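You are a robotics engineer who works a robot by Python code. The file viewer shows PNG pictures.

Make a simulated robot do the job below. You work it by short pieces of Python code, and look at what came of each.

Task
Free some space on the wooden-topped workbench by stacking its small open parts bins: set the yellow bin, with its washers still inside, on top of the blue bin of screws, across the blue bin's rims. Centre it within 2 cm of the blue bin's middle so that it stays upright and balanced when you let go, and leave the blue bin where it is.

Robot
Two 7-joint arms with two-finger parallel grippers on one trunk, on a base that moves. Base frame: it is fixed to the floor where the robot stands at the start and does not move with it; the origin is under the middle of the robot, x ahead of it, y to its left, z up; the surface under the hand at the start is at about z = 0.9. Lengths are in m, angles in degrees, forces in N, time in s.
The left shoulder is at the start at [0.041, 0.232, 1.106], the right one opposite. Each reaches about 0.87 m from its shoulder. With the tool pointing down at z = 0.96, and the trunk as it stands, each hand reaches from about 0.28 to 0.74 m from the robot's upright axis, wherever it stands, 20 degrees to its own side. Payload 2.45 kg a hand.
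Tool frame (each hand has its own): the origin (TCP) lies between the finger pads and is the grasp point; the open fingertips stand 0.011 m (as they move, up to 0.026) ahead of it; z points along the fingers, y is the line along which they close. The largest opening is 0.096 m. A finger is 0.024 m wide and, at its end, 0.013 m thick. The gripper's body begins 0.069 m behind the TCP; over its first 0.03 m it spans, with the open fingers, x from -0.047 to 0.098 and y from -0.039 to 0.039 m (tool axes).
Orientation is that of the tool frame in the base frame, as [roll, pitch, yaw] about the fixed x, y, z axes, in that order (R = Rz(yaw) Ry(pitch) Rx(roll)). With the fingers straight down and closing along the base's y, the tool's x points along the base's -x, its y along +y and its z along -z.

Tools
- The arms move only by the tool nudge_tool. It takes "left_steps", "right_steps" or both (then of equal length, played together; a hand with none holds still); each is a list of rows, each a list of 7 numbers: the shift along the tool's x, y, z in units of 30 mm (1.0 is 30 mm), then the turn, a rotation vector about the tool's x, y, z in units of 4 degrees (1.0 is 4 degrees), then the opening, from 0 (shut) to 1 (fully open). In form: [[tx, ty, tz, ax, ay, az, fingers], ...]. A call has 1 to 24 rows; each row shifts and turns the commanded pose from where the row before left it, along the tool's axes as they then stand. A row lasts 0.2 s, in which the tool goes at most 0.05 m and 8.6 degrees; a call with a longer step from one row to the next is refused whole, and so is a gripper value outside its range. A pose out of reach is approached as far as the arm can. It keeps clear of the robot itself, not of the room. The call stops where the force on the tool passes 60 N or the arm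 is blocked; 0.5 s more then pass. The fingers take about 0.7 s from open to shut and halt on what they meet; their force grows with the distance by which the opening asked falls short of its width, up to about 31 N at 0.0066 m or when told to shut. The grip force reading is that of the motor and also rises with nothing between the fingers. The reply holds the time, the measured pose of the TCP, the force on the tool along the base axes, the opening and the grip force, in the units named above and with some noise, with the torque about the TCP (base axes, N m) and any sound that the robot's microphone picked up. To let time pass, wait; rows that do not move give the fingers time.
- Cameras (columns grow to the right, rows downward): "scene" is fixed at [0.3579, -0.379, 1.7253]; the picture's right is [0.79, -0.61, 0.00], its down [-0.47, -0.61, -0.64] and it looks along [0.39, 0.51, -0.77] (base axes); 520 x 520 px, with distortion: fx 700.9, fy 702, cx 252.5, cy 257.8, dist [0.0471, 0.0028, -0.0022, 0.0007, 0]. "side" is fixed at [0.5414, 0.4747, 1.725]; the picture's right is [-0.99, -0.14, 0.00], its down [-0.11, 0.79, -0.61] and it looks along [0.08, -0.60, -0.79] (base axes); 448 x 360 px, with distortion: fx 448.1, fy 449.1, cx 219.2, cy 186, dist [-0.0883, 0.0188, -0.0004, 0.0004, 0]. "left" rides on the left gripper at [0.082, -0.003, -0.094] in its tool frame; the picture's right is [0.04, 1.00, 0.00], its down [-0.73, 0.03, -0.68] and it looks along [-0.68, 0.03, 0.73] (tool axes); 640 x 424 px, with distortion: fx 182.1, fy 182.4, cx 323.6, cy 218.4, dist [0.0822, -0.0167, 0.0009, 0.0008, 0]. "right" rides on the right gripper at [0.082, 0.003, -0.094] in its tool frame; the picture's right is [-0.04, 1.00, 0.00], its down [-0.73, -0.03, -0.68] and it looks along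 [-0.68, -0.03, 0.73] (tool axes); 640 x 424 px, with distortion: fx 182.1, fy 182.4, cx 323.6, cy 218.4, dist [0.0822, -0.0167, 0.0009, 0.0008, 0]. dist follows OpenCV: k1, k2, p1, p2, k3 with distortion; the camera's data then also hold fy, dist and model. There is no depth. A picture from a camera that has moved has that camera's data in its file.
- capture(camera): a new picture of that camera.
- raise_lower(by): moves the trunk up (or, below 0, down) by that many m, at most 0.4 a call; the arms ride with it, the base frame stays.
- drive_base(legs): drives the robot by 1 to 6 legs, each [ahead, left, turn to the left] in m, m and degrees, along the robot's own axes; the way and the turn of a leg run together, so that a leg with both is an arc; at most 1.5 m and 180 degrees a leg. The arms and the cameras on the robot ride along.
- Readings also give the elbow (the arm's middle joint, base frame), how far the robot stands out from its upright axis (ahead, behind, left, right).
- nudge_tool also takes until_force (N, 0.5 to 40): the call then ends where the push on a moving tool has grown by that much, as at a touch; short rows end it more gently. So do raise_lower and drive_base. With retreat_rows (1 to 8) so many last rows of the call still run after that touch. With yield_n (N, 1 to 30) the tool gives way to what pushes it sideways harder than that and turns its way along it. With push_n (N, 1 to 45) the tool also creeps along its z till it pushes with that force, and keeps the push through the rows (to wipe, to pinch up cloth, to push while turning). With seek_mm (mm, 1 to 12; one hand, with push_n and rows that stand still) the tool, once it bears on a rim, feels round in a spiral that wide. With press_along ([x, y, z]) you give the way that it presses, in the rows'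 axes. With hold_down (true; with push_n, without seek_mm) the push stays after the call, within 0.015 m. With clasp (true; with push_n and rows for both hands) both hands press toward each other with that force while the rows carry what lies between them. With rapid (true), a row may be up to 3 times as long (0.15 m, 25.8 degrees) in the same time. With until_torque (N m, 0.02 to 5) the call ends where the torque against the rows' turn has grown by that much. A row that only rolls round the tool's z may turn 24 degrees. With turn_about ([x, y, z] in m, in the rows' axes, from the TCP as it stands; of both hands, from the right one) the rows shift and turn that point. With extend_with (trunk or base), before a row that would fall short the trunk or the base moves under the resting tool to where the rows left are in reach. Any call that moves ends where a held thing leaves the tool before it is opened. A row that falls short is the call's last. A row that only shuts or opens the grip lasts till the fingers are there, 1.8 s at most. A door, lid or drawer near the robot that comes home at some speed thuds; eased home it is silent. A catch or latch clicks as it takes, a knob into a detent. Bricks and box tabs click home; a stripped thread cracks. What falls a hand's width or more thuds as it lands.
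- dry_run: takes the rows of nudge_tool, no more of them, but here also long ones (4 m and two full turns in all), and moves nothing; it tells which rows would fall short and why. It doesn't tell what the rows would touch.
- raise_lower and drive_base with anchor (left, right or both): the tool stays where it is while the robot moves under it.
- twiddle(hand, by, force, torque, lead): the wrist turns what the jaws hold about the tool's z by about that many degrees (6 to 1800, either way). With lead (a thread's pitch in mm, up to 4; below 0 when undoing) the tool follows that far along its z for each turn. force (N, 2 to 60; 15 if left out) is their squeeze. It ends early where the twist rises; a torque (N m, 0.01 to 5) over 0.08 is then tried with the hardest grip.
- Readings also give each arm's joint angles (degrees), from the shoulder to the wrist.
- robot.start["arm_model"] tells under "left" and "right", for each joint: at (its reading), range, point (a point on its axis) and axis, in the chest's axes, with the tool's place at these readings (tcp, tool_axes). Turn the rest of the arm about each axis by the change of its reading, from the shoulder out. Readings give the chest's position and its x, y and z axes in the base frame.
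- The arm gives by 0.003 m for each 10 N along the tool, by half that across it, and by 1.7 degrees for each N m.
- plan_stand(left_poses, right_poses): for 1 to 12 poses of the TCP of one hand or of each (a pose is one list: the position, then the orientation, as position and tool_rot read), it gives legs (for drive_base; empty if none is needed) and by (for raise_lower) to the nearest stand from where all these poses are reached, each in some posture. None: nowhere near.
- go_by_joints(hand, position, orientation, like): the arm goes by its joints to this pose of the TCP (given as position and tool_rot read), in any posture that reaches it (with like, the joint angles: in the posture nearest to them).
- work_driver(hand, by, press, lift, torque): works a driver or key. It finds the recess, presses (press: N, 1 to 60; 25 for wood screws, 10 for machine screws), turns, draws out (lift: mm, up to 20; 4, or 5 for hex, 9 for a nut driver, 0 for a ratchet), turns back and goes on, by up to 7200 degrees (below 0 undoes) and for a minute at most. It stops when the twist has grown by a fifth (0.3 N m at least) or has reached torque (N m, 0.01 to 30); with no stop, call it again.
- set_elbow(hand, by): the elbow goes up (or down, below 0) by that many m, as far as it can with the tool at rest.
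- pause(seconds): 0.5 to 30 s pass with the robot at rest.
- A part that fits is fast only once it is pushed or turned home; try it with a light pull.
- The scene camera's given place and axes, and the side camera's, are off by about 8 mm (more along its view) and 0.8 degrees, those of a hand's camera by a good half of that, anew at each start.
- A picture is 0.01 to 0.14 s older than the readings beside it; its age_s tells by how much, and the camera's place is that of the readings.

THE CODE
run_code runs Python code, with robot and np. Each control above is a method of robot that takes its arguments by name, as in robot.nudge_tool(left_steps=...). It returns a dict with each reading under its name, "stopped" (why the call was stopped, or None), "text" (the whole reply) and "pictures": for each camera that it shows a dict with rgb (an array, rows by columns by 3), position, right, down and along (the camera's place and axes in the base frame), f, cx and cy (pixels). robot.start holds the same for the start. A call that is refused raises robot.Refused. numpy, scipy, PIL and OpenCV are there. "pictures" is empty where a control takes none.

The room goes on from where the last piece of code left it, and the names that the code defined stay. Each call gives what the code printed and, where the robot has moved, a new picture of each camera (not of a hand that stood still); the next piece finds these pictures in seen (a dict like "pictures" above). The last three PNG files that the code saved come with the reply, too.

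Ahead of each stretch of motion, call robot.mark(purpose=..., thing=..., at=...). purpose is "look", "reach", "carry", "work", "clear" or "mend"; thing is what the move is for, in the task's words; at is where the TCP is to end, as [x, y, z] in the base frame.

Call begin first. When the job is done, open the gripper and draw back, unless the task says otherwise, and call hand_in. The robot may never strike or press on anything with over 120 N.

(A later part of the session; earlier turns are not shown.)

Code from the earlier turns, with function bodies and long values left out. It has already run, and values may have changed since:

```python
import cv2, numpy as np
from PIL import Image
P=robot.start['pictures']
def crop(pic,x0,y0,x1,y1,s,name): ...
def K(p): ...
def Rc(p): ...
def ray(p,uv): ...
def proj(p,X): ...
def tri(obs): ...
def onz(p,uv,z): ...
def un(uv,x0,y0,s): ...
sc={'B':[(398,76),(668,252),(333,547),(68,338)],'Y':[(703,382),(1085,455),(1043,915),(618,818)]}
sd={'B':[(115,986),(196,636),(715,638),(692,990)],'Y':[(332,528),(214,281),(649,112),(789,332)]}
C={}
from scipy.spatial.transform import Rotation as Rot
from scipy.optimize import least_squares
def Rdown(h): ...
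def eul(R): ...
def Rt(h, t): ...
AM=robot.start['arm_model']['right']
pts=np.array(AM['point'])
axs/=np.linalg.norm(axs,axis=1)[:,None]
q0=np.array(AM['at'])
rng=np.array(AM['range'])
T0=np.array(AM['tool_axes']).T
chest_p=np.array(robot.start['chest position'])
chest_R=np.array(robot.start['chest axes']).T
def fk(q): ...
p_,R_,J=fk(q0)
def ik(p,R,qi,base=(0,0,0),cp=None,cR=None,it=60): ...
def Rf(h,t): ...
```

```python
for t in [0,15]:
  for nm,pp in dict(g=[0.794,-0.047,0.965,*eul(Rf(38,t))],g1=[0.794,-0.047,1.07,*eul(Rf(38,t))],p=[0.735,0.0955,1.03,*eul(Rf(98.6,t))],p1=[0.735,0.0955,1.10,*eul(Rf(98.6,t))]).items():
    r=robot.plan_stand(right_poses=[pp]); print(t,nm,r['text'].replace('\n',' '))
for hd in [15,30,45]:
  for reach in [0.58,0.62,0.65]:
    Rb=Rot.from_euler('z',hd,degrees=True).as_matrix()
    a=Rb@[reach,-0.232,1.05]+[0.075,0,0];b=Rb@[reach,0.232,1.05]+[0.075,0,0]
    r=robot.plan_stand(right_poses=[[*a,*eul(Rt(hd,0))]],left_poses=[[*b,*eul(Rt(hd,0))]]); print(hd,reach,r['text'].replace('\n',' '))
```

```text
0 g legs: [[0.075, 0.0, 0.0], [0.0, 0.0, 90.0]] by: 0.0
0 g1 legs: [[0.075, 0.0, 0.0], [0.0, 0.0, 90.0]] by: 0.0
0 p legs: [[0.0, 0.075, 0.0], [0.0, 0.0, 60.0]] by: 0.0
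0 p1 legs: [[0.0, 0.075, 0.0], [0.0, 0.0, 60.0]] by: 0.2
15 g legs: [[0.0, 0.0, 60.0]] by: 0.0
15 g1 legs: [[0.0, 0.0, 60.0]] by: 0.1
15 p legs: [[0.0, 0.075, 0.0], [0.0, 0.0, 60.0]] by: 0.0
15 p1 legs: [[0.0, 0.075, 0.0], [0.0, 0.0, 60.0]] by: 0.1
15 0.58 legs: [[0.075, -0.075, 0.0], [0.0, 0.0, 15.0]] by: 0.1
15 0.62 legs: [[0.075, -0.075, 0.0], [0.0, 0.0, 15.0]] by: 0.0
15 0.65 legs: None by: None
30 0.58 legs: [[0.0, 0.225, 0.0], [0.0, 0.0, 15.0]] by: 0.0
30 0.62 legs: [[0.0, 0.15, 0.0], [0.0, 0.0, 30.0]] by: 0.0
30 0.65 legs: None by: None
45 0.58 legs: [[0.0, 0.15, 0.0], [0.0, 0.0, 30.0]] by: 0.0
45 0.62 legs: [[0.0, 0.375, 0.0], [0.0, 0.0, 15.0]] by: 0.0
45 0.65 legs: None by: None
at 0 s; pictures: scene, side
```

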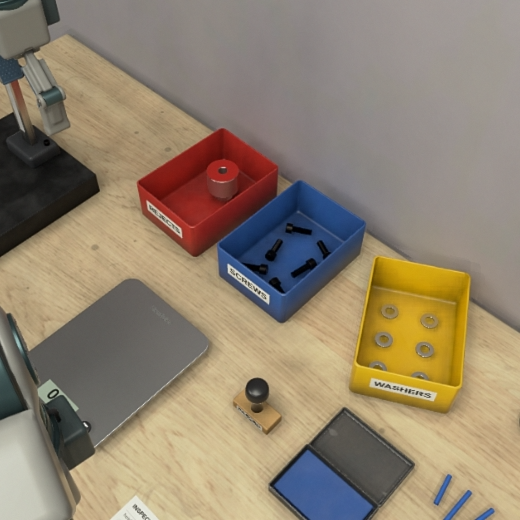

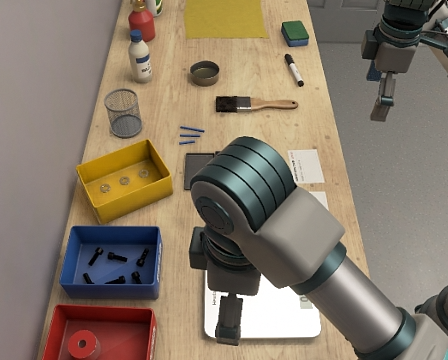

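```python
for base in [(0,0,40),(0,0,45),(0,0,50),(0.01,0.02,45)]:
  for t in [10,15]:
    q=q0.copy();q[6]=10;print(base,t)
    for p,h in [([0.794,-0.047,1.07],38),([0.794,-0.047,0.965],38),([0.735,0.0955,1.07],98.6),([0.735,0.0955,1.03],98.6),([0.735,0.0955,1.12],98.6)]:
        q,e,er,el=ik(p,Rf(h,t),q,base);print('   ',q.round(0),round(e,4),round(er,1),el.round(2))
```

```text
(0, 0, 40) 10
    [ 122.   56. -106.   55.  -82.   94.   -1.] 0.0 0.0 [ 0.5  -0.23  1.19]
    [107.  62. -97.  63. -87.  85.   3.] 0.0 0.0 [ 0.51 -0.25  1.14]
    [ 120.   42. -108.   51.  -68.   94.  -50.] 0.0 0.0 [ 0.51 -0.15  1.21]
    [ 115.   45. -104.   56.  -71.   91.  -48.] 0.0 0.0 [ 0.52 -0.16  1.19]
    [ 125.   37. -112.   43.  -63.   98.  -54.] 0.0 0.0 [ 0.5  -0.13  1.24]
(0, 0, 40) 15
    [ 121.   61. -101.   61.  -85.   90.    2.] 0.0 0.0 [ 0.5  -0.25  1.18]
    [104.  66. -92.  69. -90.  81.   5.] 0.0 0.0 [ 0.5  -0.27  1.13]
    [ 119.   45. -104.   53.  -67.   92.  -50.] 0.0 0.0 [ 0.51 -0.16  1.2 ]
    [ 114.   48. -101.   58.  -70.   89.  -48.] 0.0 0.0 [ 0.52 -0.18  1.18]
    [ 124.   41. -109.   46.  -62.   96.  -53.] 0.0 0.0 [ 0.5  -0.14  1.23]
(0, 0, 45) 10
    [ 126.   65. -107.   61.  -85.   96.    2.] 0.0 0.0 [ 0.51 -0.24  1.19]
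    [108.  71. -96.  69. -89.  87.   5.] 0.0 0.0 [ 0.51 -0.26  1.13]
    [ 123.   52. -108.   59.  -70.   95.  -47.] 0.0 0.0 [ 0.52 -0.16  1.2 ]
    [ 117.   54. -105.   63.  -73.   91.  -45.] 0.0 0.0 [ 0.53 -0.17  1.18]
    [ 128.   47. -113.   52.  -66.   99.  -50.] 0.0 0.0 [ 0.51 -0.14  1.23]
(0, 0, 45) 15
    [ 124.   69. -102.   67.  -88.   93.    4.] 0.0 0.0 [ 0.51 -0.26  1.17]
    [104.  74. -91.  74. -91.  83.   6.] 0.0 0.0 [ 0.51 -0.28  1.12]
    [ 121.   54. -105.   61.  -69.   92.  -47.] 0.0 0.0 [ 0.52 -0.18  1.2 ]
    [ 116.   57. -101.   64.  -72.   89.  -46.] 0.0 0.0 [ 0.53 -0.18  1.17]
    [ 128.   50. -110.   54.  -65.   96.  -49.] 0.0 0.0 [ 0.52 -0.16  1.22]
(0, 0, 50) 10
    [ 131.   74. -108.   66.  -88.   99.    3.] 0.0 0.0 [ 0.52 -0.24  1.17]
    [108.  80. -94.  73. -91.  88.   5.] 0.0 0.0 [ 0.52 -0.26  1.12]
    [ 126.   60. -109.   65.  -73.   96.  -44.] 0.0 0.0 [ 0.53 -0.17  1.2 ]
    [ 120.   63. -105.   69.  -75.   93.  -43.] 0.0 0.0 [ 0.54 -0.18  1.17]
    [ 133.   56. -114.   59.  -69.  100.  -46.] 0.0 0.0 [ 0.53 -0.15  1.23]
(0, 0, 50) 15
    [ 127.   77. -101.   71.  -91.   96.    5.] 0.0 0.0 [ 0.51 -0.26  1.16]
    [103.  83. -88.  78. -93.  84.   7.] 0.0 0.0 [ 0.51 -0.28  1.12]
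    [ 124.   63. -105.   66.  -72.   94.  -44.] 0.0 0.0 [ 0.53 -0.18  1.19]
    [ 118.   66. -101.   70.  -74.   91.  -43.] 0.0 0.0 [ 0.54 -0.19  1.16]
    [ 132.   59. -111.   60.  -68.   98.  -46.] 0.0 0.0 [ 0.53 -0.17  1.22]
(0.01, 0.02, 45) 10
    [ 129.   69. -108.   65.  -85.   97.    2.] 0.0 0.0 [ 0.52 -0.24  1.18]
    [108.  75. -95.  73. -90.  87.   5.] 0.0 0.0 [ 0.51 -0.26  1.13]
    [ 125.   56. -109.   65.  -71.   95.  -45.] 0.0 0.0 [ 0.53 -0.17  1.2 ]
    [ 119.   58. -105.   69.  -74.   92.  -44.] 0.0 0.0 [ 0.53 -0.18  1.18]
    [ 131.   52. -113.   59.  -67.   99.  -47.] 0.0 0.0 [ 0.52 -0.15  1.23]
(0.01, 0.02, 45) 15
    [ 126.   73. -102.   71.  -89.   94.    4.] 0.0 0.0 [ 0.51 -0.26  1.16]
    [104.  78. -90.  78. -92.  83.   6.] 0.0 0.0 [ 0.51 -0.28  1.12]
    [ 123.   59. -105.   66.  -70.   93.  -45.] 0.0 0.0 [ 0.53 -0.18  1.19]
    [ 117.   61. -101.   70.  -72.   90.  -44.] 0.0 0.0 [ 0.53 -0.19  1.17]
    [ 130.   54. -110.   60.  -66.   97.  -47.] 0.0 0.0 [ 0.52 -0.17  1.22]
at 0 s; pictures: none, as the robot has not moved
```

```python
robot.mark(purpose="reach",thing="yellow bin",at=[0.365,0.115,1.213])
r=robot.drive_base(legs=[[0,0,42]])
print(r['text']); last=r
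```

```text
clock: 2.5
left_position: [0.2497, 0.5526, 1.232]
left_tool_rot: [-180.0, -0.1, -138.9]
left_ft_force: [-0.6, -0.8, -0.3]
left_ft_torque: [0.01, -0.01, 0.0]
left_finger_gap: 0.0959
left_finger_force: 0.0
left_joint angles: [133.5, 29.5, -99.1, 58.2, -66.4, 115.3, -148.5]
left_elbow: [-0.0243, 0.471, 1.2944]
right_position: [0.3676, 0.1089, 1.2125]
right_tool_rot: [179.9, -0.1, -139.0]
right_ft_force: [-0.2, -0.2, 0.0]
right_ft_torque: [0.01, 0.0, 0.0]
right_finger_gap: 0.096
right_finger_force: 0.1
right_joint angles: [129.4, 39.7, -73.9, 106.6, -50.9, 115.1, -100.1]
right_elbow: [0.4862, -0.1457, 1.2672]
trunk travel left (down, up): [-0.275, 0.292]
robot x, y, heading: [-0.0019, -0.0005, 41.0]
stands out: [0.605, 0.306, 0.447, 0.502]
chest position: [0.0193, 0.0166, 1.1066]
chest axes: [[0.75, 0.6534, -0.1029], [-0.6569, 0.754, -0.0001], [0.0775, 0.0677, 0.9947]]
at 3 s; pictures: scene, right, left, side
```

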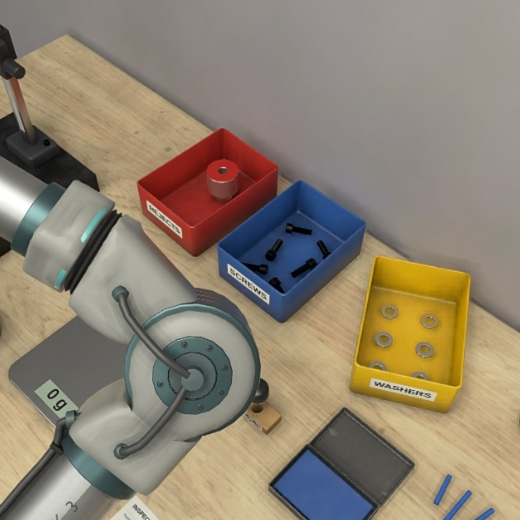

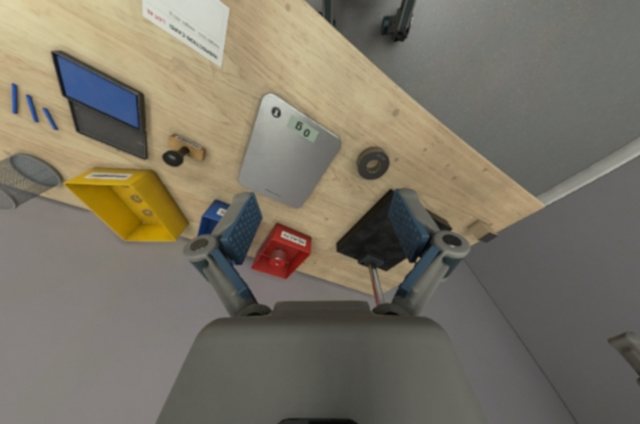

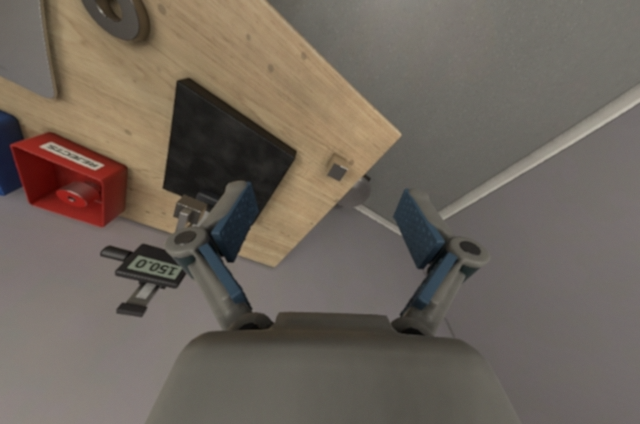

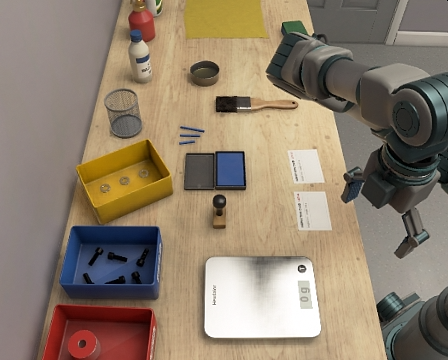

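```python
S1=dict(seen)
def pose(r): return np.array(r['right_position']),Rot.from_euler('xyz',r['right_tool_rot'],degrees=True).as_matrix()
def rows_from(p,R,way):
    rows=[]
    for pn,Rn,g in way:
        d=R.T@(np.array(pn)-p)/0.03; a=np.degrees(Rot.from_matrix(R.T@Rn).as_rotvec())/4
        rows.append([*map(float,d),*map(float,a),float(g)]);p,R=np.array(pn),Rn
    return rows
def trap(n,k):
    w=np.ones(n)
    for i in range(k): w[i]=w[n-1-i]=(i+1)/(k+1)
    return np.cumsum(w)/w.sum()
TL=12
p0,R0=pose(last)
pre=np.array([0.794,-0.047,1.06])
n=24;sr=trap(n,1);sp=trap(n,5)
way=[]
for i in range(n):
    h=41+(-142-41)*sr[i]
    # lean about the fixed horizontal axis, growing on the way
    Rl=Rot.from_rotvec(np.radians(-TL*sp[i])*np.array([-np.sin(np.radians(38)),np.cos(np.radians(38)),0])).as_matrix()
    pp=p0+(pre-p0)*sp[i]; pp[2]=p0[2]+(pre[2]-p0[2])*sp[i]**1.6
    way.append((pp,Rl@Rdown(h),1-0.45*sp[i]))
print(np.abs(way[-1][1]-Rf(38,TL)).max())
rows=rows_from(p0,R0,way);a=np.array(rows);print(np.linalg.norm(a[:,:3],axis=1).max()*.03,np.linalg.norm(a[:,3:6],axis=1).max()*4)
print(robot.dry_run(right_steps=rows)['text'])
```

```text
3.3306690738754696e-16
0.026554688131298687 7.981509188062373
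every row is in reach
at 3 s; pictures: scene, side
```

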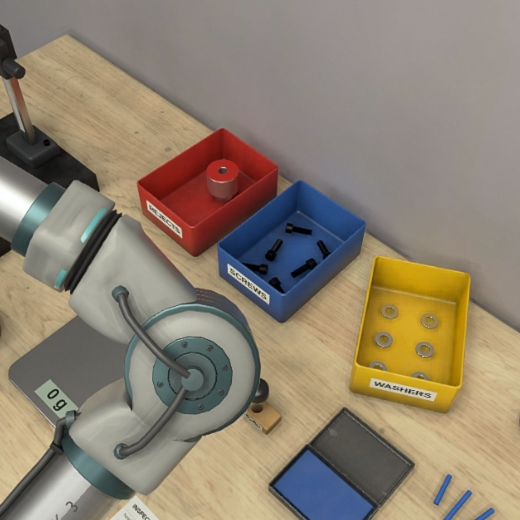

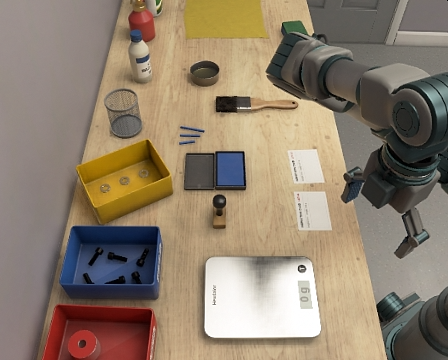

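```python
robot.mark(purpose="reach",thing="yellow bin",at=pre.tolist())
r=robot.nudge_tool(right_steps=rows);print(r['text']);last=r
cmd=(way[-1][0].copy(),way[-1][1].copy())
print(eul(cmd[1]))
```

```text
clock: 8.5
left_position: [0.2513, 0.5516, 1.2318]
left_tool_rot: [-180.0, -0.1, -138.9]
left_ft_force: [-0.2, -0.4, -0.7]
left_ft_torque: [0.03, -0.01, 0.05]
left_finger_gap: 0.0959
left_finger_force: 0.0
left_joint angles: [133.4, 29.7, -99.1, 58.4, -66.4, 115.2, -148.5]
left_elbow: [-0.028, 0.475, 1.2958]
right_position: [0.7933, -0.0474, 1.0644]
right_tool_rot: [179.9, -11.8, 38.1]
right_ft_force: [-0.1, 0.2, -2.0]
right_ft_torque: [0.0, 0.03, 0.0]
right_finger_gap: 0.0536
right_finger_force: 0.1
right_joint angles: [129.7, 60.1, -116.7, 61.6, -77.8, 88.6, 1.7]
right_elbow: [0.4949, -0.2511, 1.2061]
right joints allow a turn about the tool's z of: [170.0, -170.0]
trunk travel left (down, up): [-0.275, 0.292]
robot x, y, heading: [-0.002, -0.0005, 40.9]
stands out: [0.651, 0.307, 0.446, 0.609]
chest position: [0.021, 0.0147, 1.1074]
chest axes: [[0.7503, 0.6531, -0.1024], [-0.6564, 0.7544, 0.0016], [0.0782, 0.066, 0.9947]]
[180. -12.  38.]
at 9 s; pictures: scene, right, side
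```

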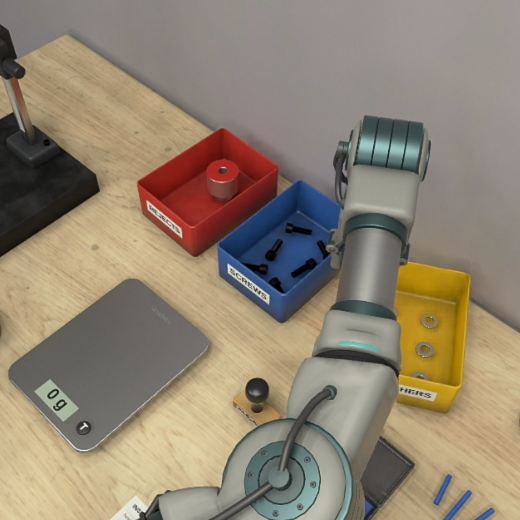

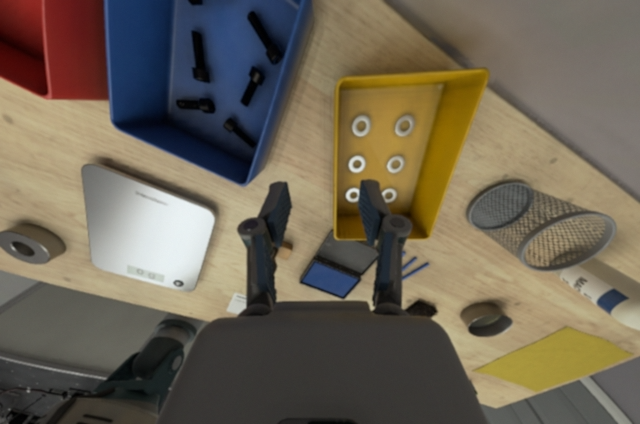

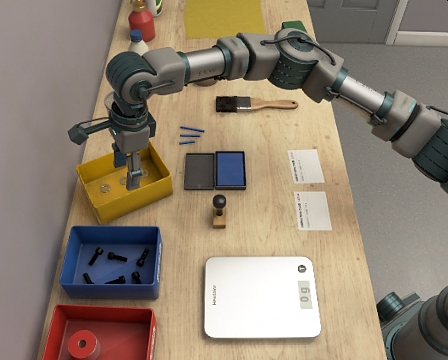

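```python
S2=dict(seen)
print({a:b for a,b in S2['right'].items() if a!='rgb'})
crop(S2['right'],310,50,510,260,5,'a.png')
crop(S2['right'],90,0,330,240,5,'b.png')
crop(S2['side'],60,90,190,230,8,'c.png')
for k in 'BY': print(proj(S2['right'],C[k]))
```

```text
{'position': array([ 0.8451, -0.0119,  1.1722]), 'right': array([ 0.5844, -0.8115, -0.0052]), 'down': array([-0.6949, -0.5037,  0.5132]), 'along': array([-0.419 , -0.2963, -0.8583]), 'f': 182.1, 'cx': 323.6, 'cy': 218.4, 'fy': 182.4, 'dist': array([ 0.0822, -0.0167,  0.0009,  0.0008,  0.    ]), 'model': 'radial', 'age_s': 0.107}
[[215.9857  57.8233]
 [277.3302 -59.0817]
 [224.0936 189.5853]
 [ 62.322  125.9375]]
[[318.2486  67.1263]
 [494.1678  53.334 ]
 [425.9959 240.0712]
 [326.1247 242.4186]]
at 9 s; pictures: a.png, b.png, c.png
```

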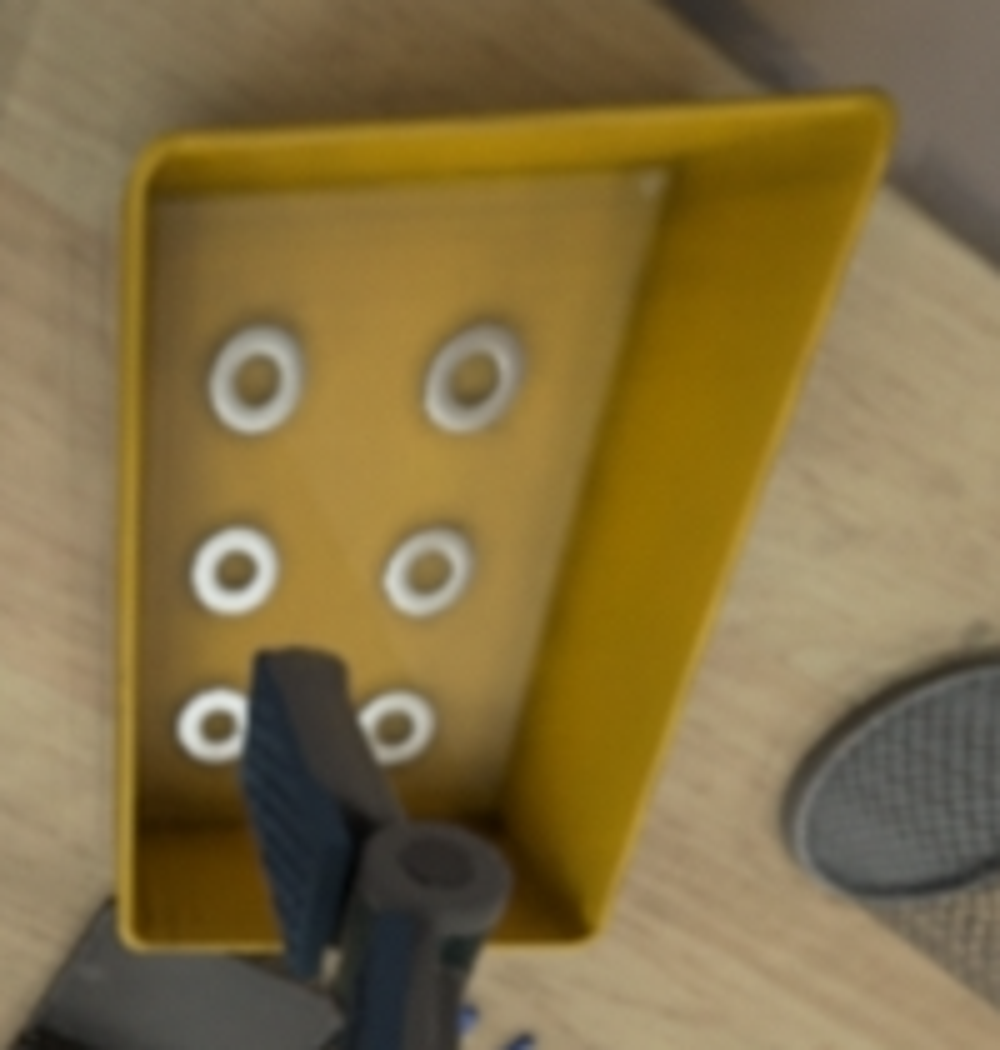

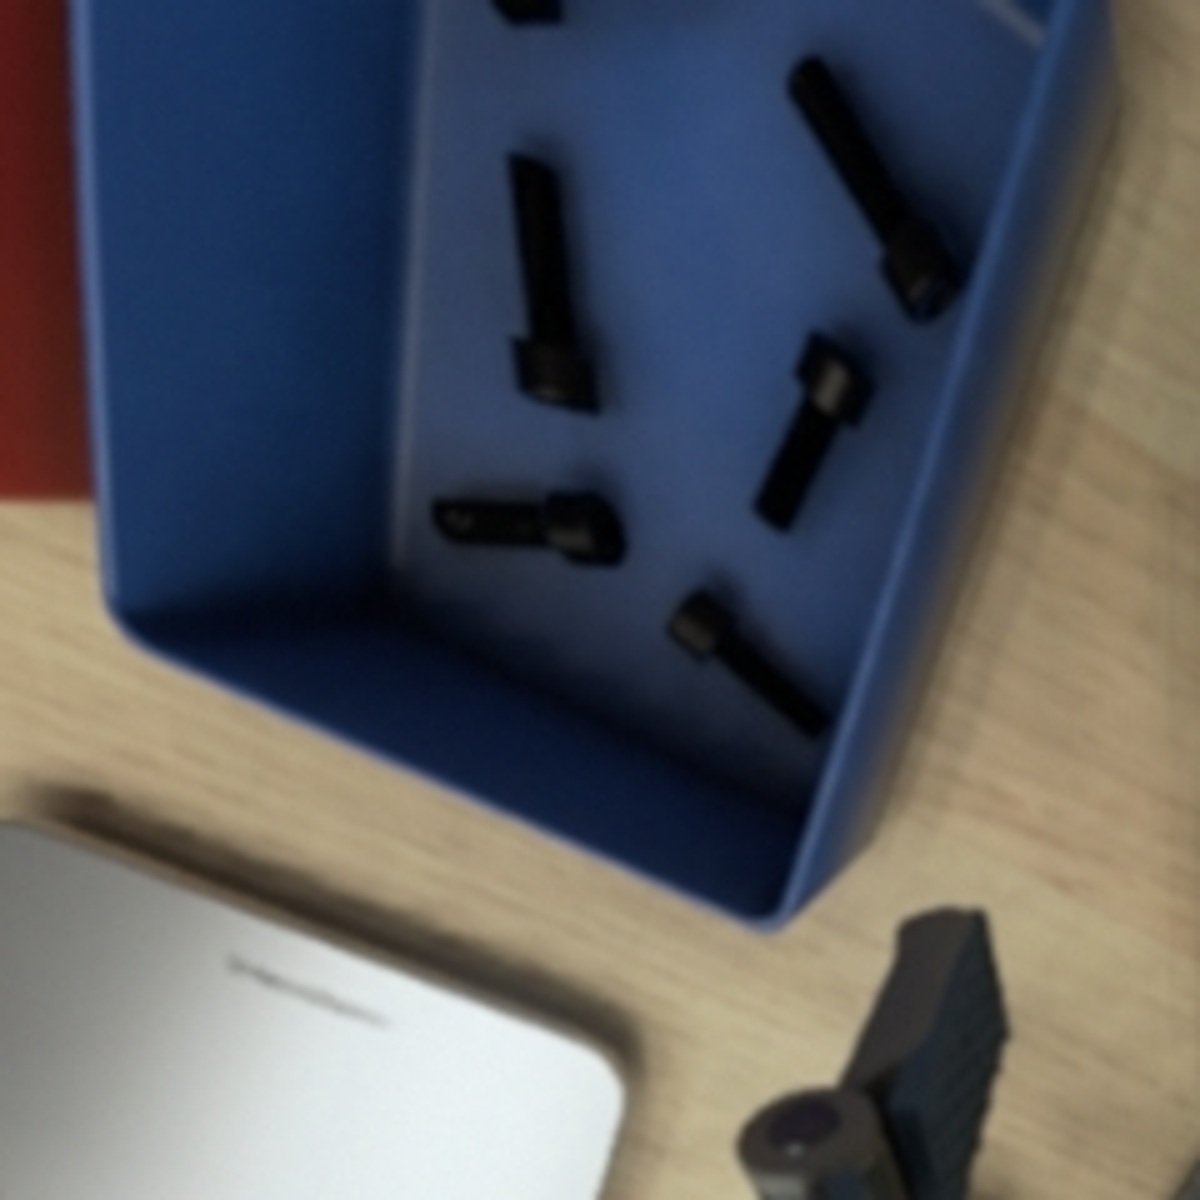

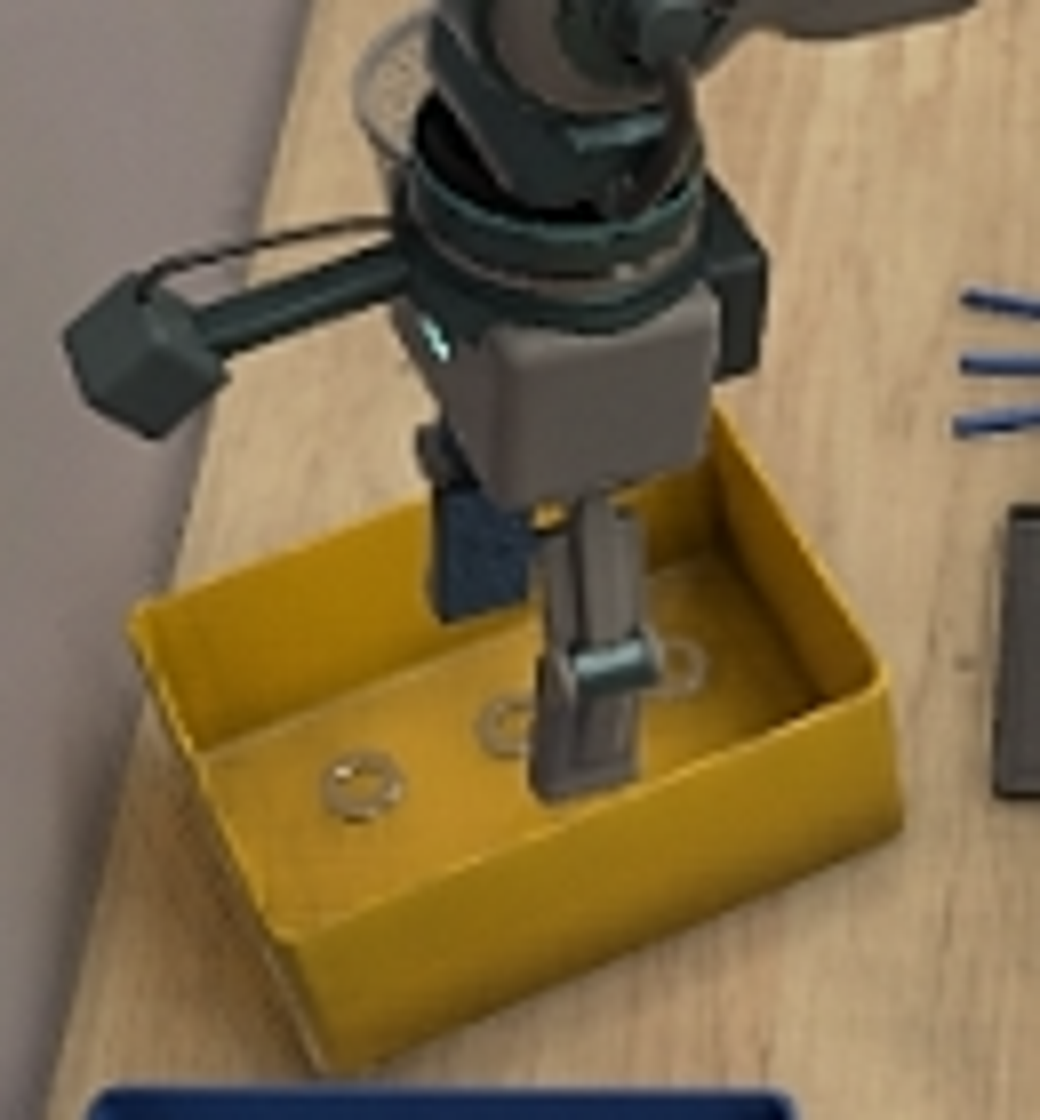

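```python
crop(S1['right'],50,120,330,290,5,'a.png')
crop(S2['right'],225,165,425,265,7,'b.png')
crop(S1['right'],170,175,480,285,5,'c.png')
```

```text
at 9 s; pictures: a.png, b.png, c.png
```

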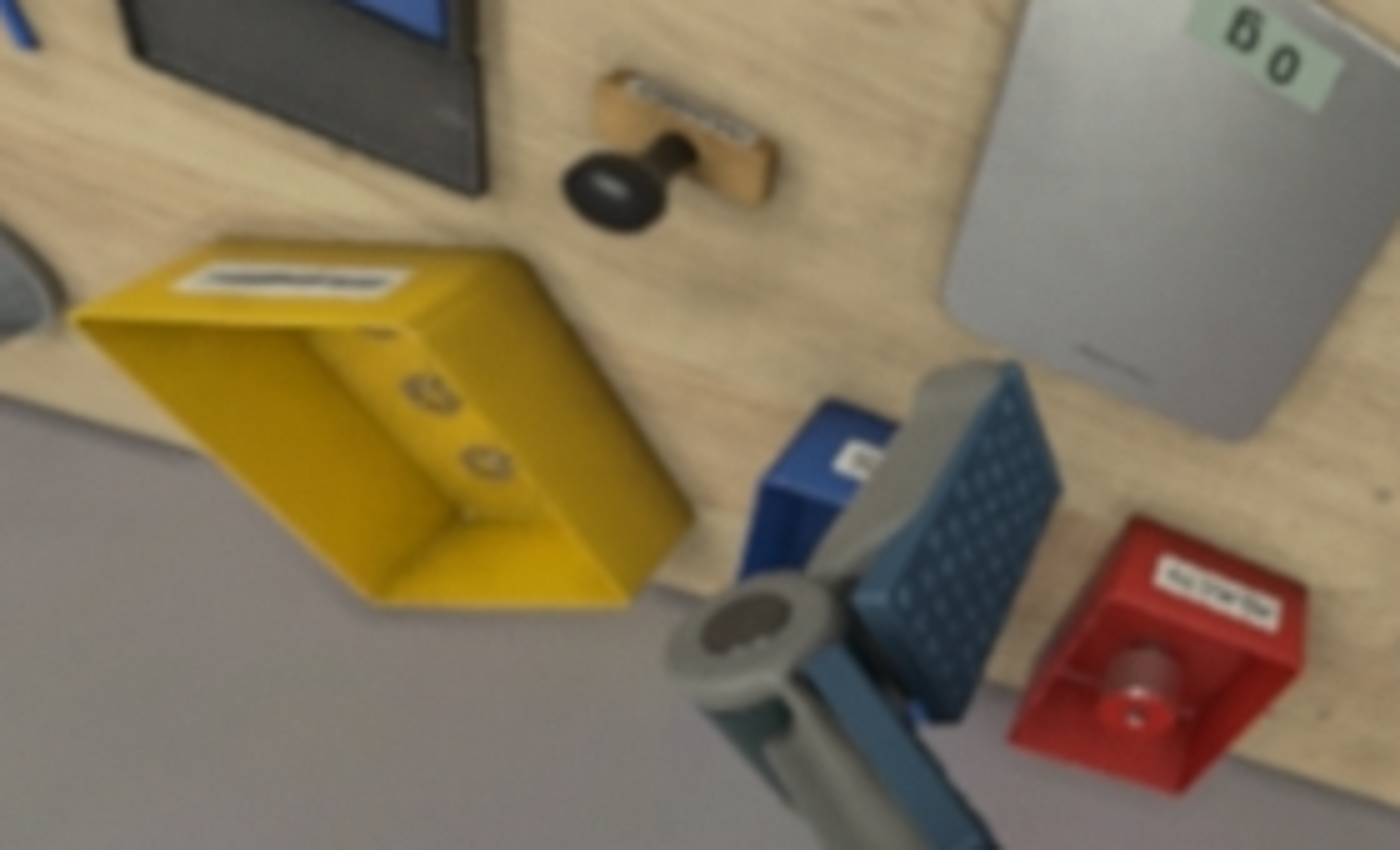

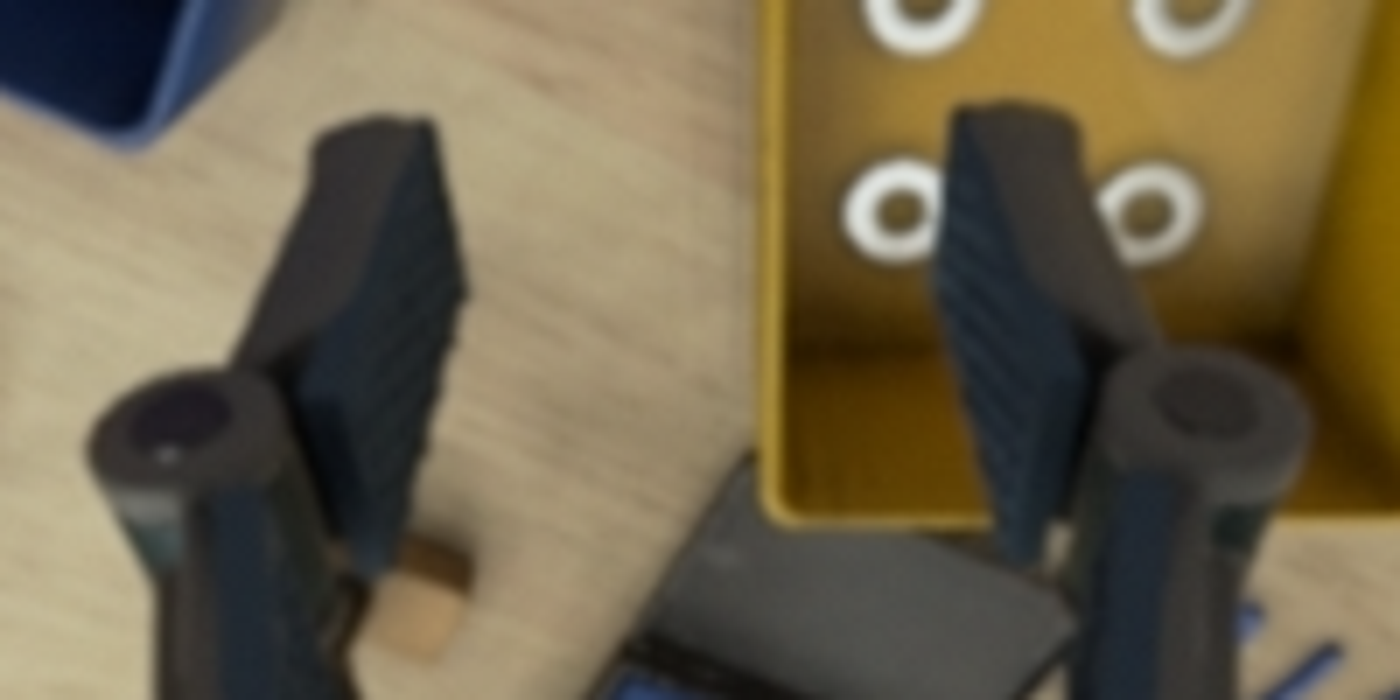

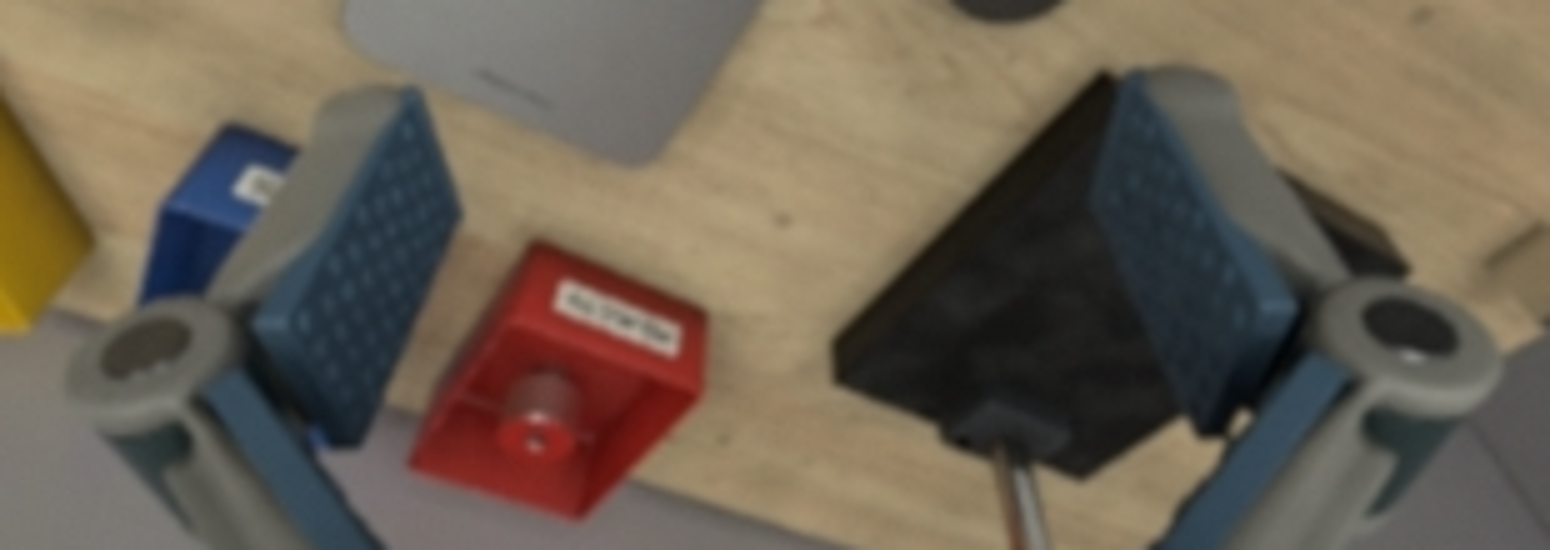

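```python
def adj(p,d):
    q=dict(p);R=Rc(p);q['position']=np.array(p['position'])+R.T@d[:3]
    R2=Rot.from_rotvec(d[3:]).as_matrix()@R;q['right'],q['down'],q['along']=R2;return q
def rim(c,h,L,W,z):
    u=np.array([np.cos(h),np.sin(h),0]);v=np.array([-np.sin(h),np.cos(h),0]);c=np.array([c[0],c[1],z])
    return np.array([c+u*L/2+v*W/2,c+u*L/2-v*W/2,c-u*L/2-v*W/2,c-u*L/2+v*W/2]) # FL FR NR NL
obs=[]
def add(cam,pic,cr,s,**kw):
    for k,uv in kw.items(): obs.append((cam,pic,k,np.array(un(uv,*cr)),s))
add('scene',P['scene'],(200,160,4),0.8,**{f'B{i}':sc['B'][i] for i in range(4)},**{f'Y{i}':sc['Y'][i] for i in range(4)})
add('scene',P['scene'],(200,160,4),0.4,W0=(759,606),W1=(918,646),W2=(735,718),W3=(899,759),S=(229,919))
add('scene',P['scene'],(200,160,4),1.2,b2=(326,655),b3=(74,468),y3=(596,920),y2=(994,1015))
add('side',P['side'],(40,120,6),0.7,**{f'B{i}':sd['B'][i] for i in range(4)},**{f'Y{i}':sd['Y'][i] for i in range(4)})
add('side',P['side'],(40,120,6),0.4,W1=(391,408),W3=(506,363),W5=(622,320))
add('side',P['side'],(40,120,6),1.2,y3=(801,445),y0=(364,630),b3=(710,1080))
add('right',S2['right'],(310,50,5),1.0,Y0=(122,135),Y1=(910,85),Y2=(600,950),Y3=(116,952))
add('right',S2['right'],(310,50,5),0.4,W0=(255,379),W1=(473,378),W2=(234,571),W3=(428,572),W4=(218,725),W5=(397,727))
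add('right',S2['right'],(90,0,5),1.0,B3=(104,632),B2=(778,944))
add('right',P['right'],(260,200,5),0.8,Y3=(408,268),Y2=(263,342),Y1=(413,446),Y0=(557,393),B1=(625,414),S=(511,129),y3=(400,188))
add('right',S1['right'],(50,120,5),0.8,Y3=(398,320),Y2=(64,315),Y1=(372,606),Y0=(630,610),B2=(760,484),y0=(697,520),y3=(515,248),b2=(828,397))
add('right',S1['right'],(50,120,5),0.5,W3=(433,393),W1=(487,462),S=(615,192))
add('left',P['left'],(110,150,5),0.8,Y3=(218,185),Y2=(88,303),B2=(545,195),B0=(903,438),B1=(690,447),y3=(315,108),b3=(843,102))
pS1=None
tp2=pose(last);tp0=pose(robot.start)
add('right',S2['right'],(225,165,7),0.5,F0=(431,120),F1=(469,292),F2=(957,107),F3=(935,280))
add('right',P['right'],(170,175,5),0.5,G0=(415,88),G1=(462,213),G2=(1122,73),G3=(1091,200))
add('side',S2['side'],(60,90,8),0.8,F2=(441,622))
cams=['scene','side','right','left']
sig={'scene':(0.006,0.6),'side':(0.006,0.6),'right':(0.003,0.35),'left':(0.003,0.35)}
def model(x):
    d={c:x[6*i:6*i+6] for i,c in enumerate(cams)};y=x[24:]
    L,W,zt,zb,tap=y[6:11];X={}
    for nm,o in (('B',0),('Y',3)):
        for i,pt in enumerate(rim(y[o:o+2],y[o+2],L,W,zt)):X[f'{nm}{i}']=pt
        for i,pt in enumerate(rim(y[o:o+2],y[o+2],L-tap,W-tap,zb)):X[f'{nm.lower()}{i}']=pt
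    for i in range(6):X[f'W{i}']=np.array([*y[12+2*i:14+2*i],y[11]])
    X['S']=y[24:27]
    w,z1,z2=y[27:30]
    for nm,tp,g,z in (('F',tp2,0.0536,z1),('G',tp0,0.096,z2)):
        for i,(sx,sy) in enumerate([(1,-1),(-1,-1),(1,1),(-1,1)]):X[f'{nm}{i}']=tp[0]+tp[1]@[sx*w,sy*g/2,z]
    return d,X,y
def res(x):
    d,X,y=model(x);r=[]
    for cam,pic,k,uv,s in obs:r+=list((proj(adj(pic,d[cam]),X[k])[0]-uv)/s)
    for c in cams:r+=list(d[c][:3]/sig[c][0])+list(np.degrees(d[c][3:])/sig[c][1])
    r+=[(y[27]-0.011)/0.002,(y[29]-0.011)/0.001,(y[11]-y[9]-0.005)/0.002]
    return np.array(r)
x0=np.r_[np.zeros(24),0.797,0.105,0.15,0.833,-0.097,0.665,0.172,0.125,0.99,0.92,0,0.925,[0.85,-0.1]*6,0.63,-0.02,0.97,0.011,0.02,0.011]
sol=least_squares(res,x0,loss='soft_l1',x_scale=0.01);d,X,y=model(sol.x)
sd_=np.sqrt(np.diag(np.linalg.inv(sol.jac.T@sol.jac)))[24:]
print('B',y[:2],np.degrees(y[2]),'Y',y[3:5],np.degrees(y[5]),'LW zt zb tap zw',y[6:12],'fing',y[27:]);print(sd_[:12])
for c in cams:print(c,d[c][:3],np.degrees(d[c][3:]))
rr=res(sol.x);print(np.sqrt((rr**2).mean()))
for i,o in enumerate(obs):
    if np.abs(rr[2*i:2*i+2]).max()>1.8:print(o[0],o[2],rr[2*i:2*i+2])
print('wall mid',(X['Y0']+X['Y3'])/2)
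```

```text
B [0.8028 0.0941] 8.424265276933438 Y [ 0.8366 -0.1115] 37.59550827534332 LW zt zb tap zw [0.1785 0.1278 0.9659 0.8978 0.0016 0.9011] fing [0.0115 0.0276 0.0108]
[0.0008 0.0007 0.0051 0.0006 0.0007 0.004  0.0009 0.0008 0.0015 0.002  0.0012 0.0019]
scene [0.0031 0.0055 0.0022] [ 0.9959 -0.2923 -0.2065]
side [-0.      0.0016 -0.0066] [-0.0847 -0.2136  0.2395]
right [-0.0001 -0.      0.0003] [-0.2871  0.0125  0.5901]
left [0.     0.0016 0.0023] [ 0.2991 -0.3094  0.5416]
0.924423774224042
scene b3 [ 0.085  -2.1724]
right Y0 [2.8718 0.4517]
right Y3 [ 1.974  -0.3457]
right Y2 [-2.0004 -0.5565]
right B2 [ 0.4475 -2.3302]
right F2 [-6.1118  0.4756]
right F3 [-5.2593  0.1506]
right G2 [ 2.191  -1.1864]
wall mid [ 0.7976 -0.0609  0.9659]
at 9 s; pictures: none, as the robot has not moved
```

```python
c=robot.capture(camera='right');print(c['text']);S2b=c['pictures']['right'];print({a:b for a,b in S2b.items() if a!='rgb'})
def overlay(pic,dd,polys,box,s,name):
    x0,y0,x1,y1=box
    im=np.array(Image.fromarray(pic['rgb'][y0:y1,x0:x1]).resize(((x1-x0)*s,(y1-y0)*s),Image.BICUBIC))
    for poly,col in polys:
        poly=np.array(poly)
        for i in range(len(poly)):
            seg=np.linspace(poly[i],poly[(i+1)%len(poly)],30);uv=proj(adj(pic,dd),seg);uv=(uv-[x0,y0]+.5)*s-.5
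            cv2.polylines(im,[np.round(uv*16).astype(np.int32)],False,col,1,cv2.LINE_AA,4)
    Image.fromarray(im).save(name)
L,W,zt,zb=y[6:10];Bc=y[:2].copy();Bh=y[2];Yc=y[3:5].copy();Yh=y[5]
RB=rim(Bc,Bh,L,W,zt);RY=rim(Yc,Yh,L,W,zt)
overlay(S2b,d['right'],[(RB,(255,255,0)),(RY,(255,0,0))],(90,0,510,260),3,'a.png')
overlay(P['scene'],d['scene'],[(RB,(255,255,0)),(RY,(255,0,0))],(200,160,500,430),4,'b.png')
vY=np.array([-np.sin(Yh),np.cos(Yh)])
gxy=Yc+vY*(W/2-0.0015);print(gxy)
Rg=Rf(np.degrees(Yh),TL)
grasp=np.array([*gxy,zt-0.014])
n=8;s=trap(n,2);sl=np.clip(s/0.55,0,1);sl=sl*sl*(3-2*sl)
p0,R0=cmd
way=[(np.array([*(p0[:2]+(grasp[:2]-p0[:2])*sl[i]),p0[2]+(grasp[2]-p0[2])*s[i]]),R0@Rot.from_rotvec(Rot.from_matrix(R0.T@Rg).as_rotvec()*sl[i]).as_matrix(),0.55-0.2*s[i]) for i in range(n)]
rows=rows_from(p0,R0,way);print(np.round(rows,2));print(robot.dry_run(right_steps=rows)['text'])
```

```text
taken
{'position': array([ 0.8451, -0.0119,  1.1722]), 'right': array([ 0.5844, -0.8115, -0.0052]), 'down': array([-0.6949, -0.5037,  0.5132]), 'along': array([-0.419 , -0.2963, -0.8583]), 'f': 182.1, 'cx': 323.6, 'cy': 218.4, 'fy': 182.4, 'dist': array([ 0.0822, -0.0167,  0.0009,  0.0008,  0.    ]), 'model': 'radial', 'age_s': 0.107}
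[ 0.7985 -0.062 ]
[[-0.05  0.01  0.19 -0.    0.    0.    0.54]
 [-0.12  0.09  0.38 -0.    0.    0.02  0.52]
 [-0.21  0.21  0.57 -0.01 -0.    0.04  0.48]
 [-0.18  0.16  0.57 -0.01 -0.    0.03  0.45]
 [-0.13  0.01  0.59 -0.   -0.    0.    0.42]
 [-0.12 -0.    0.59  0.    0.    0.    0.38]
 [-0.08 -0.    0.39  0.    0.    0.    0.36]
 [-0.04 -0.    0.2   0.    0.    0.    0.35]]
every row is in reach
at 9 s; pictures: scene, side, a.png, b.png
```

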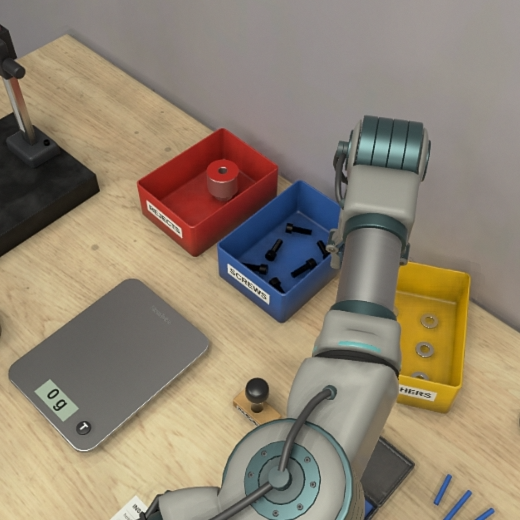

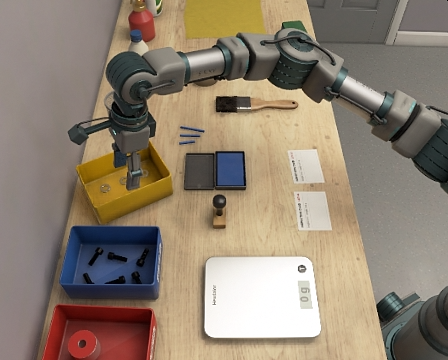

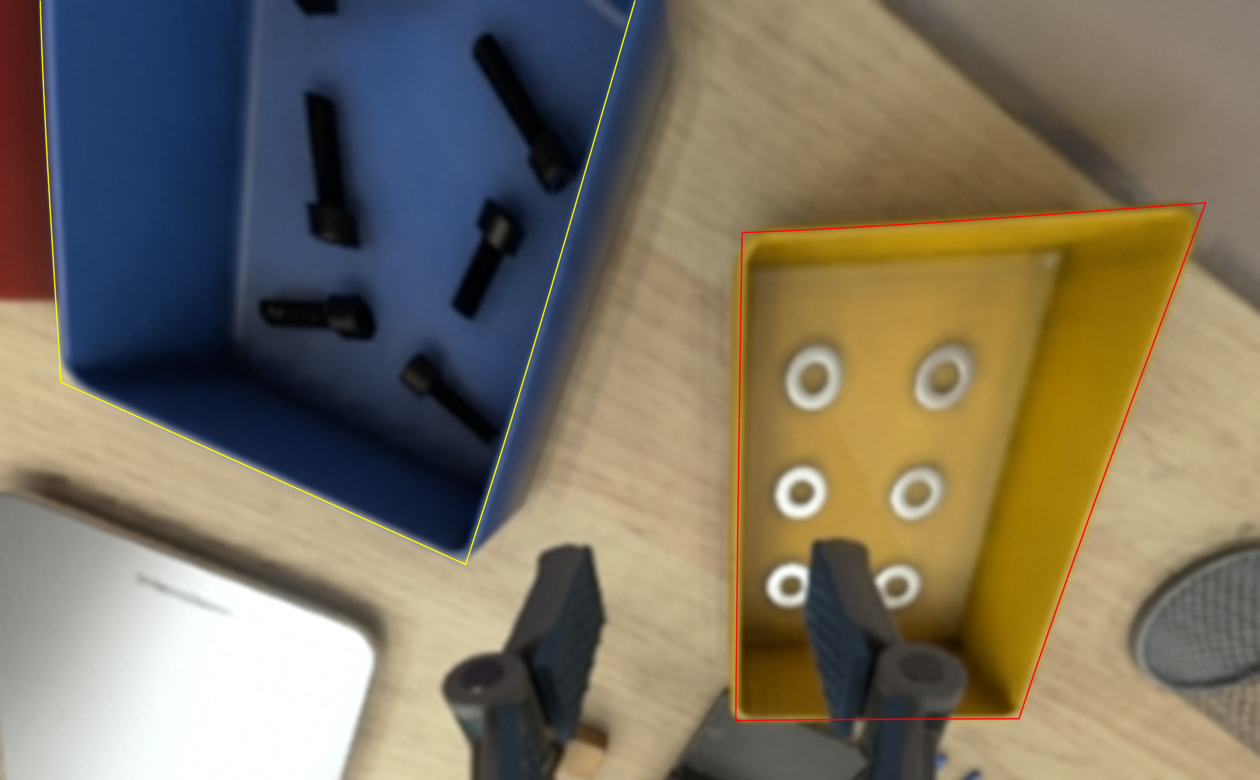

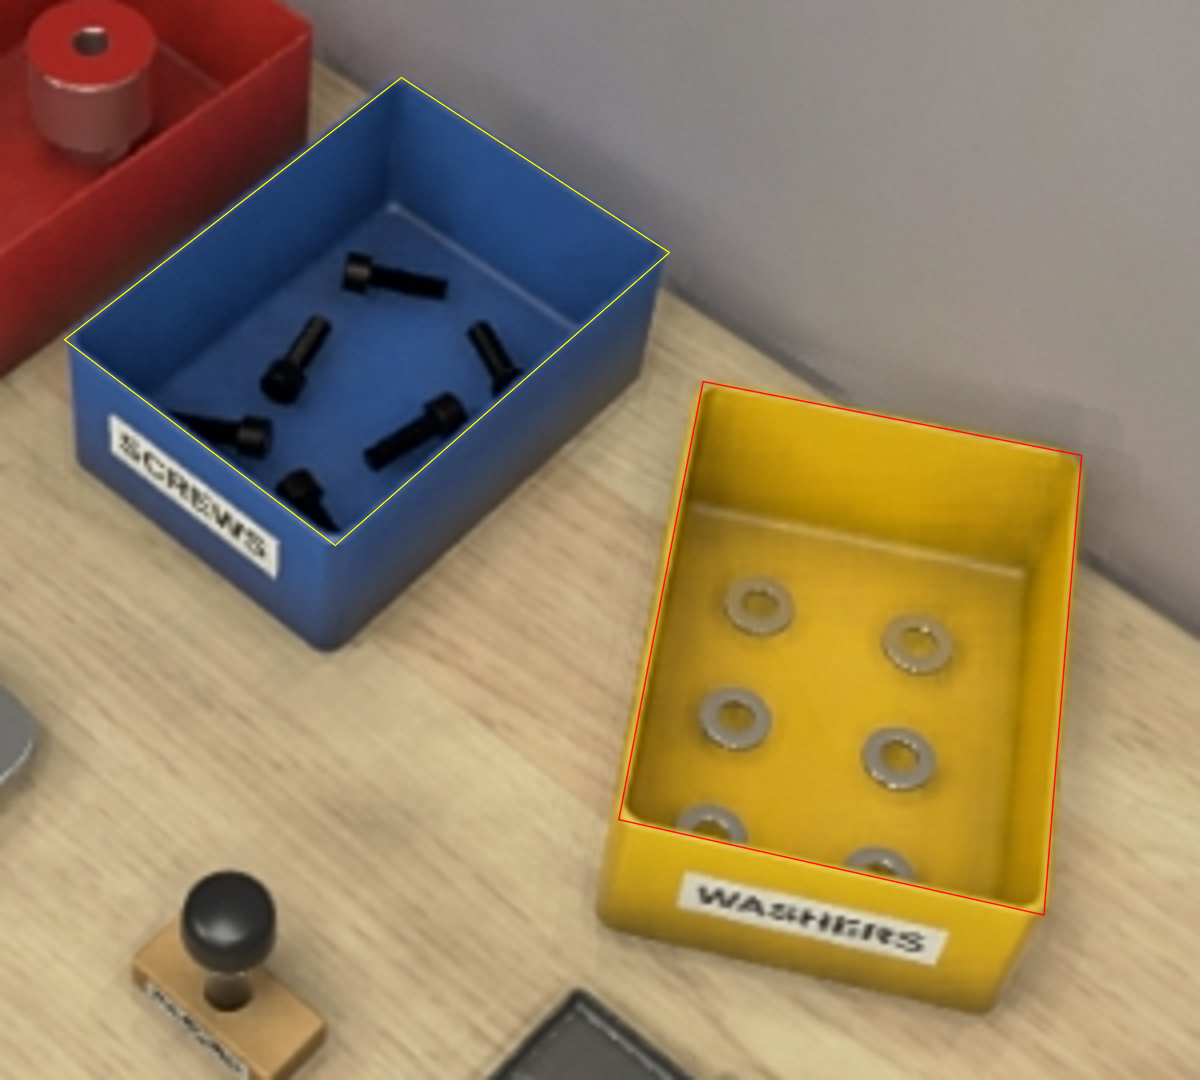

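```python
gxy=Yc+vY*(W/2+0.0003);grasp=np.array([*gxy,zt-0.015])
way=[(np.array([*(p0[:2]+(grasp[:2]-p0[:2])*sl[i]),p0[2]+(grasp[2]-p0[2])*s[i]]),R0@Rot.from_rotvec(Rot.from_matrix(R0.T@Rg).as_rotvec()*sl[i]).as_matrix(),0.55-0.2*s[i]) for i in range(n)]
rows=rows_from(p0,R0,way)
robot.mark(purpose="reach",thing="yellow bin",at=grasp.tolist())
r=robot.nudge_tool(right_steps=rows);print(r['text']);last=r;cmd=(way[-1][0].copy(),way[-1][1].copy());print(cmd[0],eul(cmd[1]))
```

```text
clock: 10.5
left_position: [0.2515, 0.5515, 1.2317]
left_tool_rot: [-180.0, -0.1, -138.9]
left_ft_force: [0.1, 0.2, -0.4]
left_ft_torque: [0.02, -0.03, -0.01]
left_finger_gap: 0.0959
left_finger_force: 0.1
left_joint angles: [133.4, 29.7, -99.1, 58.4, -66.4, 115.2, -148.5]
left_elbow: [-0.028, 0.475, 1.2958]
right_position: [0.7968, -0.0609, 0.9546]
right_tool_rot: [179.8, -11.8, 37.6]
right_ft_force: [0.2, -0.2, 0.2]
right_ft_torque: [-0.02, 0.02, -0.02]
right_finger_gap: 0.0335
right_finger_force: 0.0
right_joint angles: [121.4, 65.5, -120.2, 68.5, -79.0, 75.7, 3.6]
right_elbow: [0.4981, -0.2729, 1.1642]
right joints allow a turn about the tool's z of: [170.0, -170.0]
trunk travel left (down, up): [-0.275, 0.292]
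robot x, y, heading: [-0.002, -0.0005, 40.9]
stands out: [0.645, 0.307, 0.446, 0.623]
chest position: [0.0211, 0.0146, 1.1075]
chest axes: [[0.7503, 0.6531, -0.1023], [-0.6564, 0.7544, 0.0018], [0.0784, 0.0658, 0.9947]]
[ 0.7974 -0.0606  0.9509] [180.     -12.      37.5955]
at 11 s; pictures: scene, right, side
```

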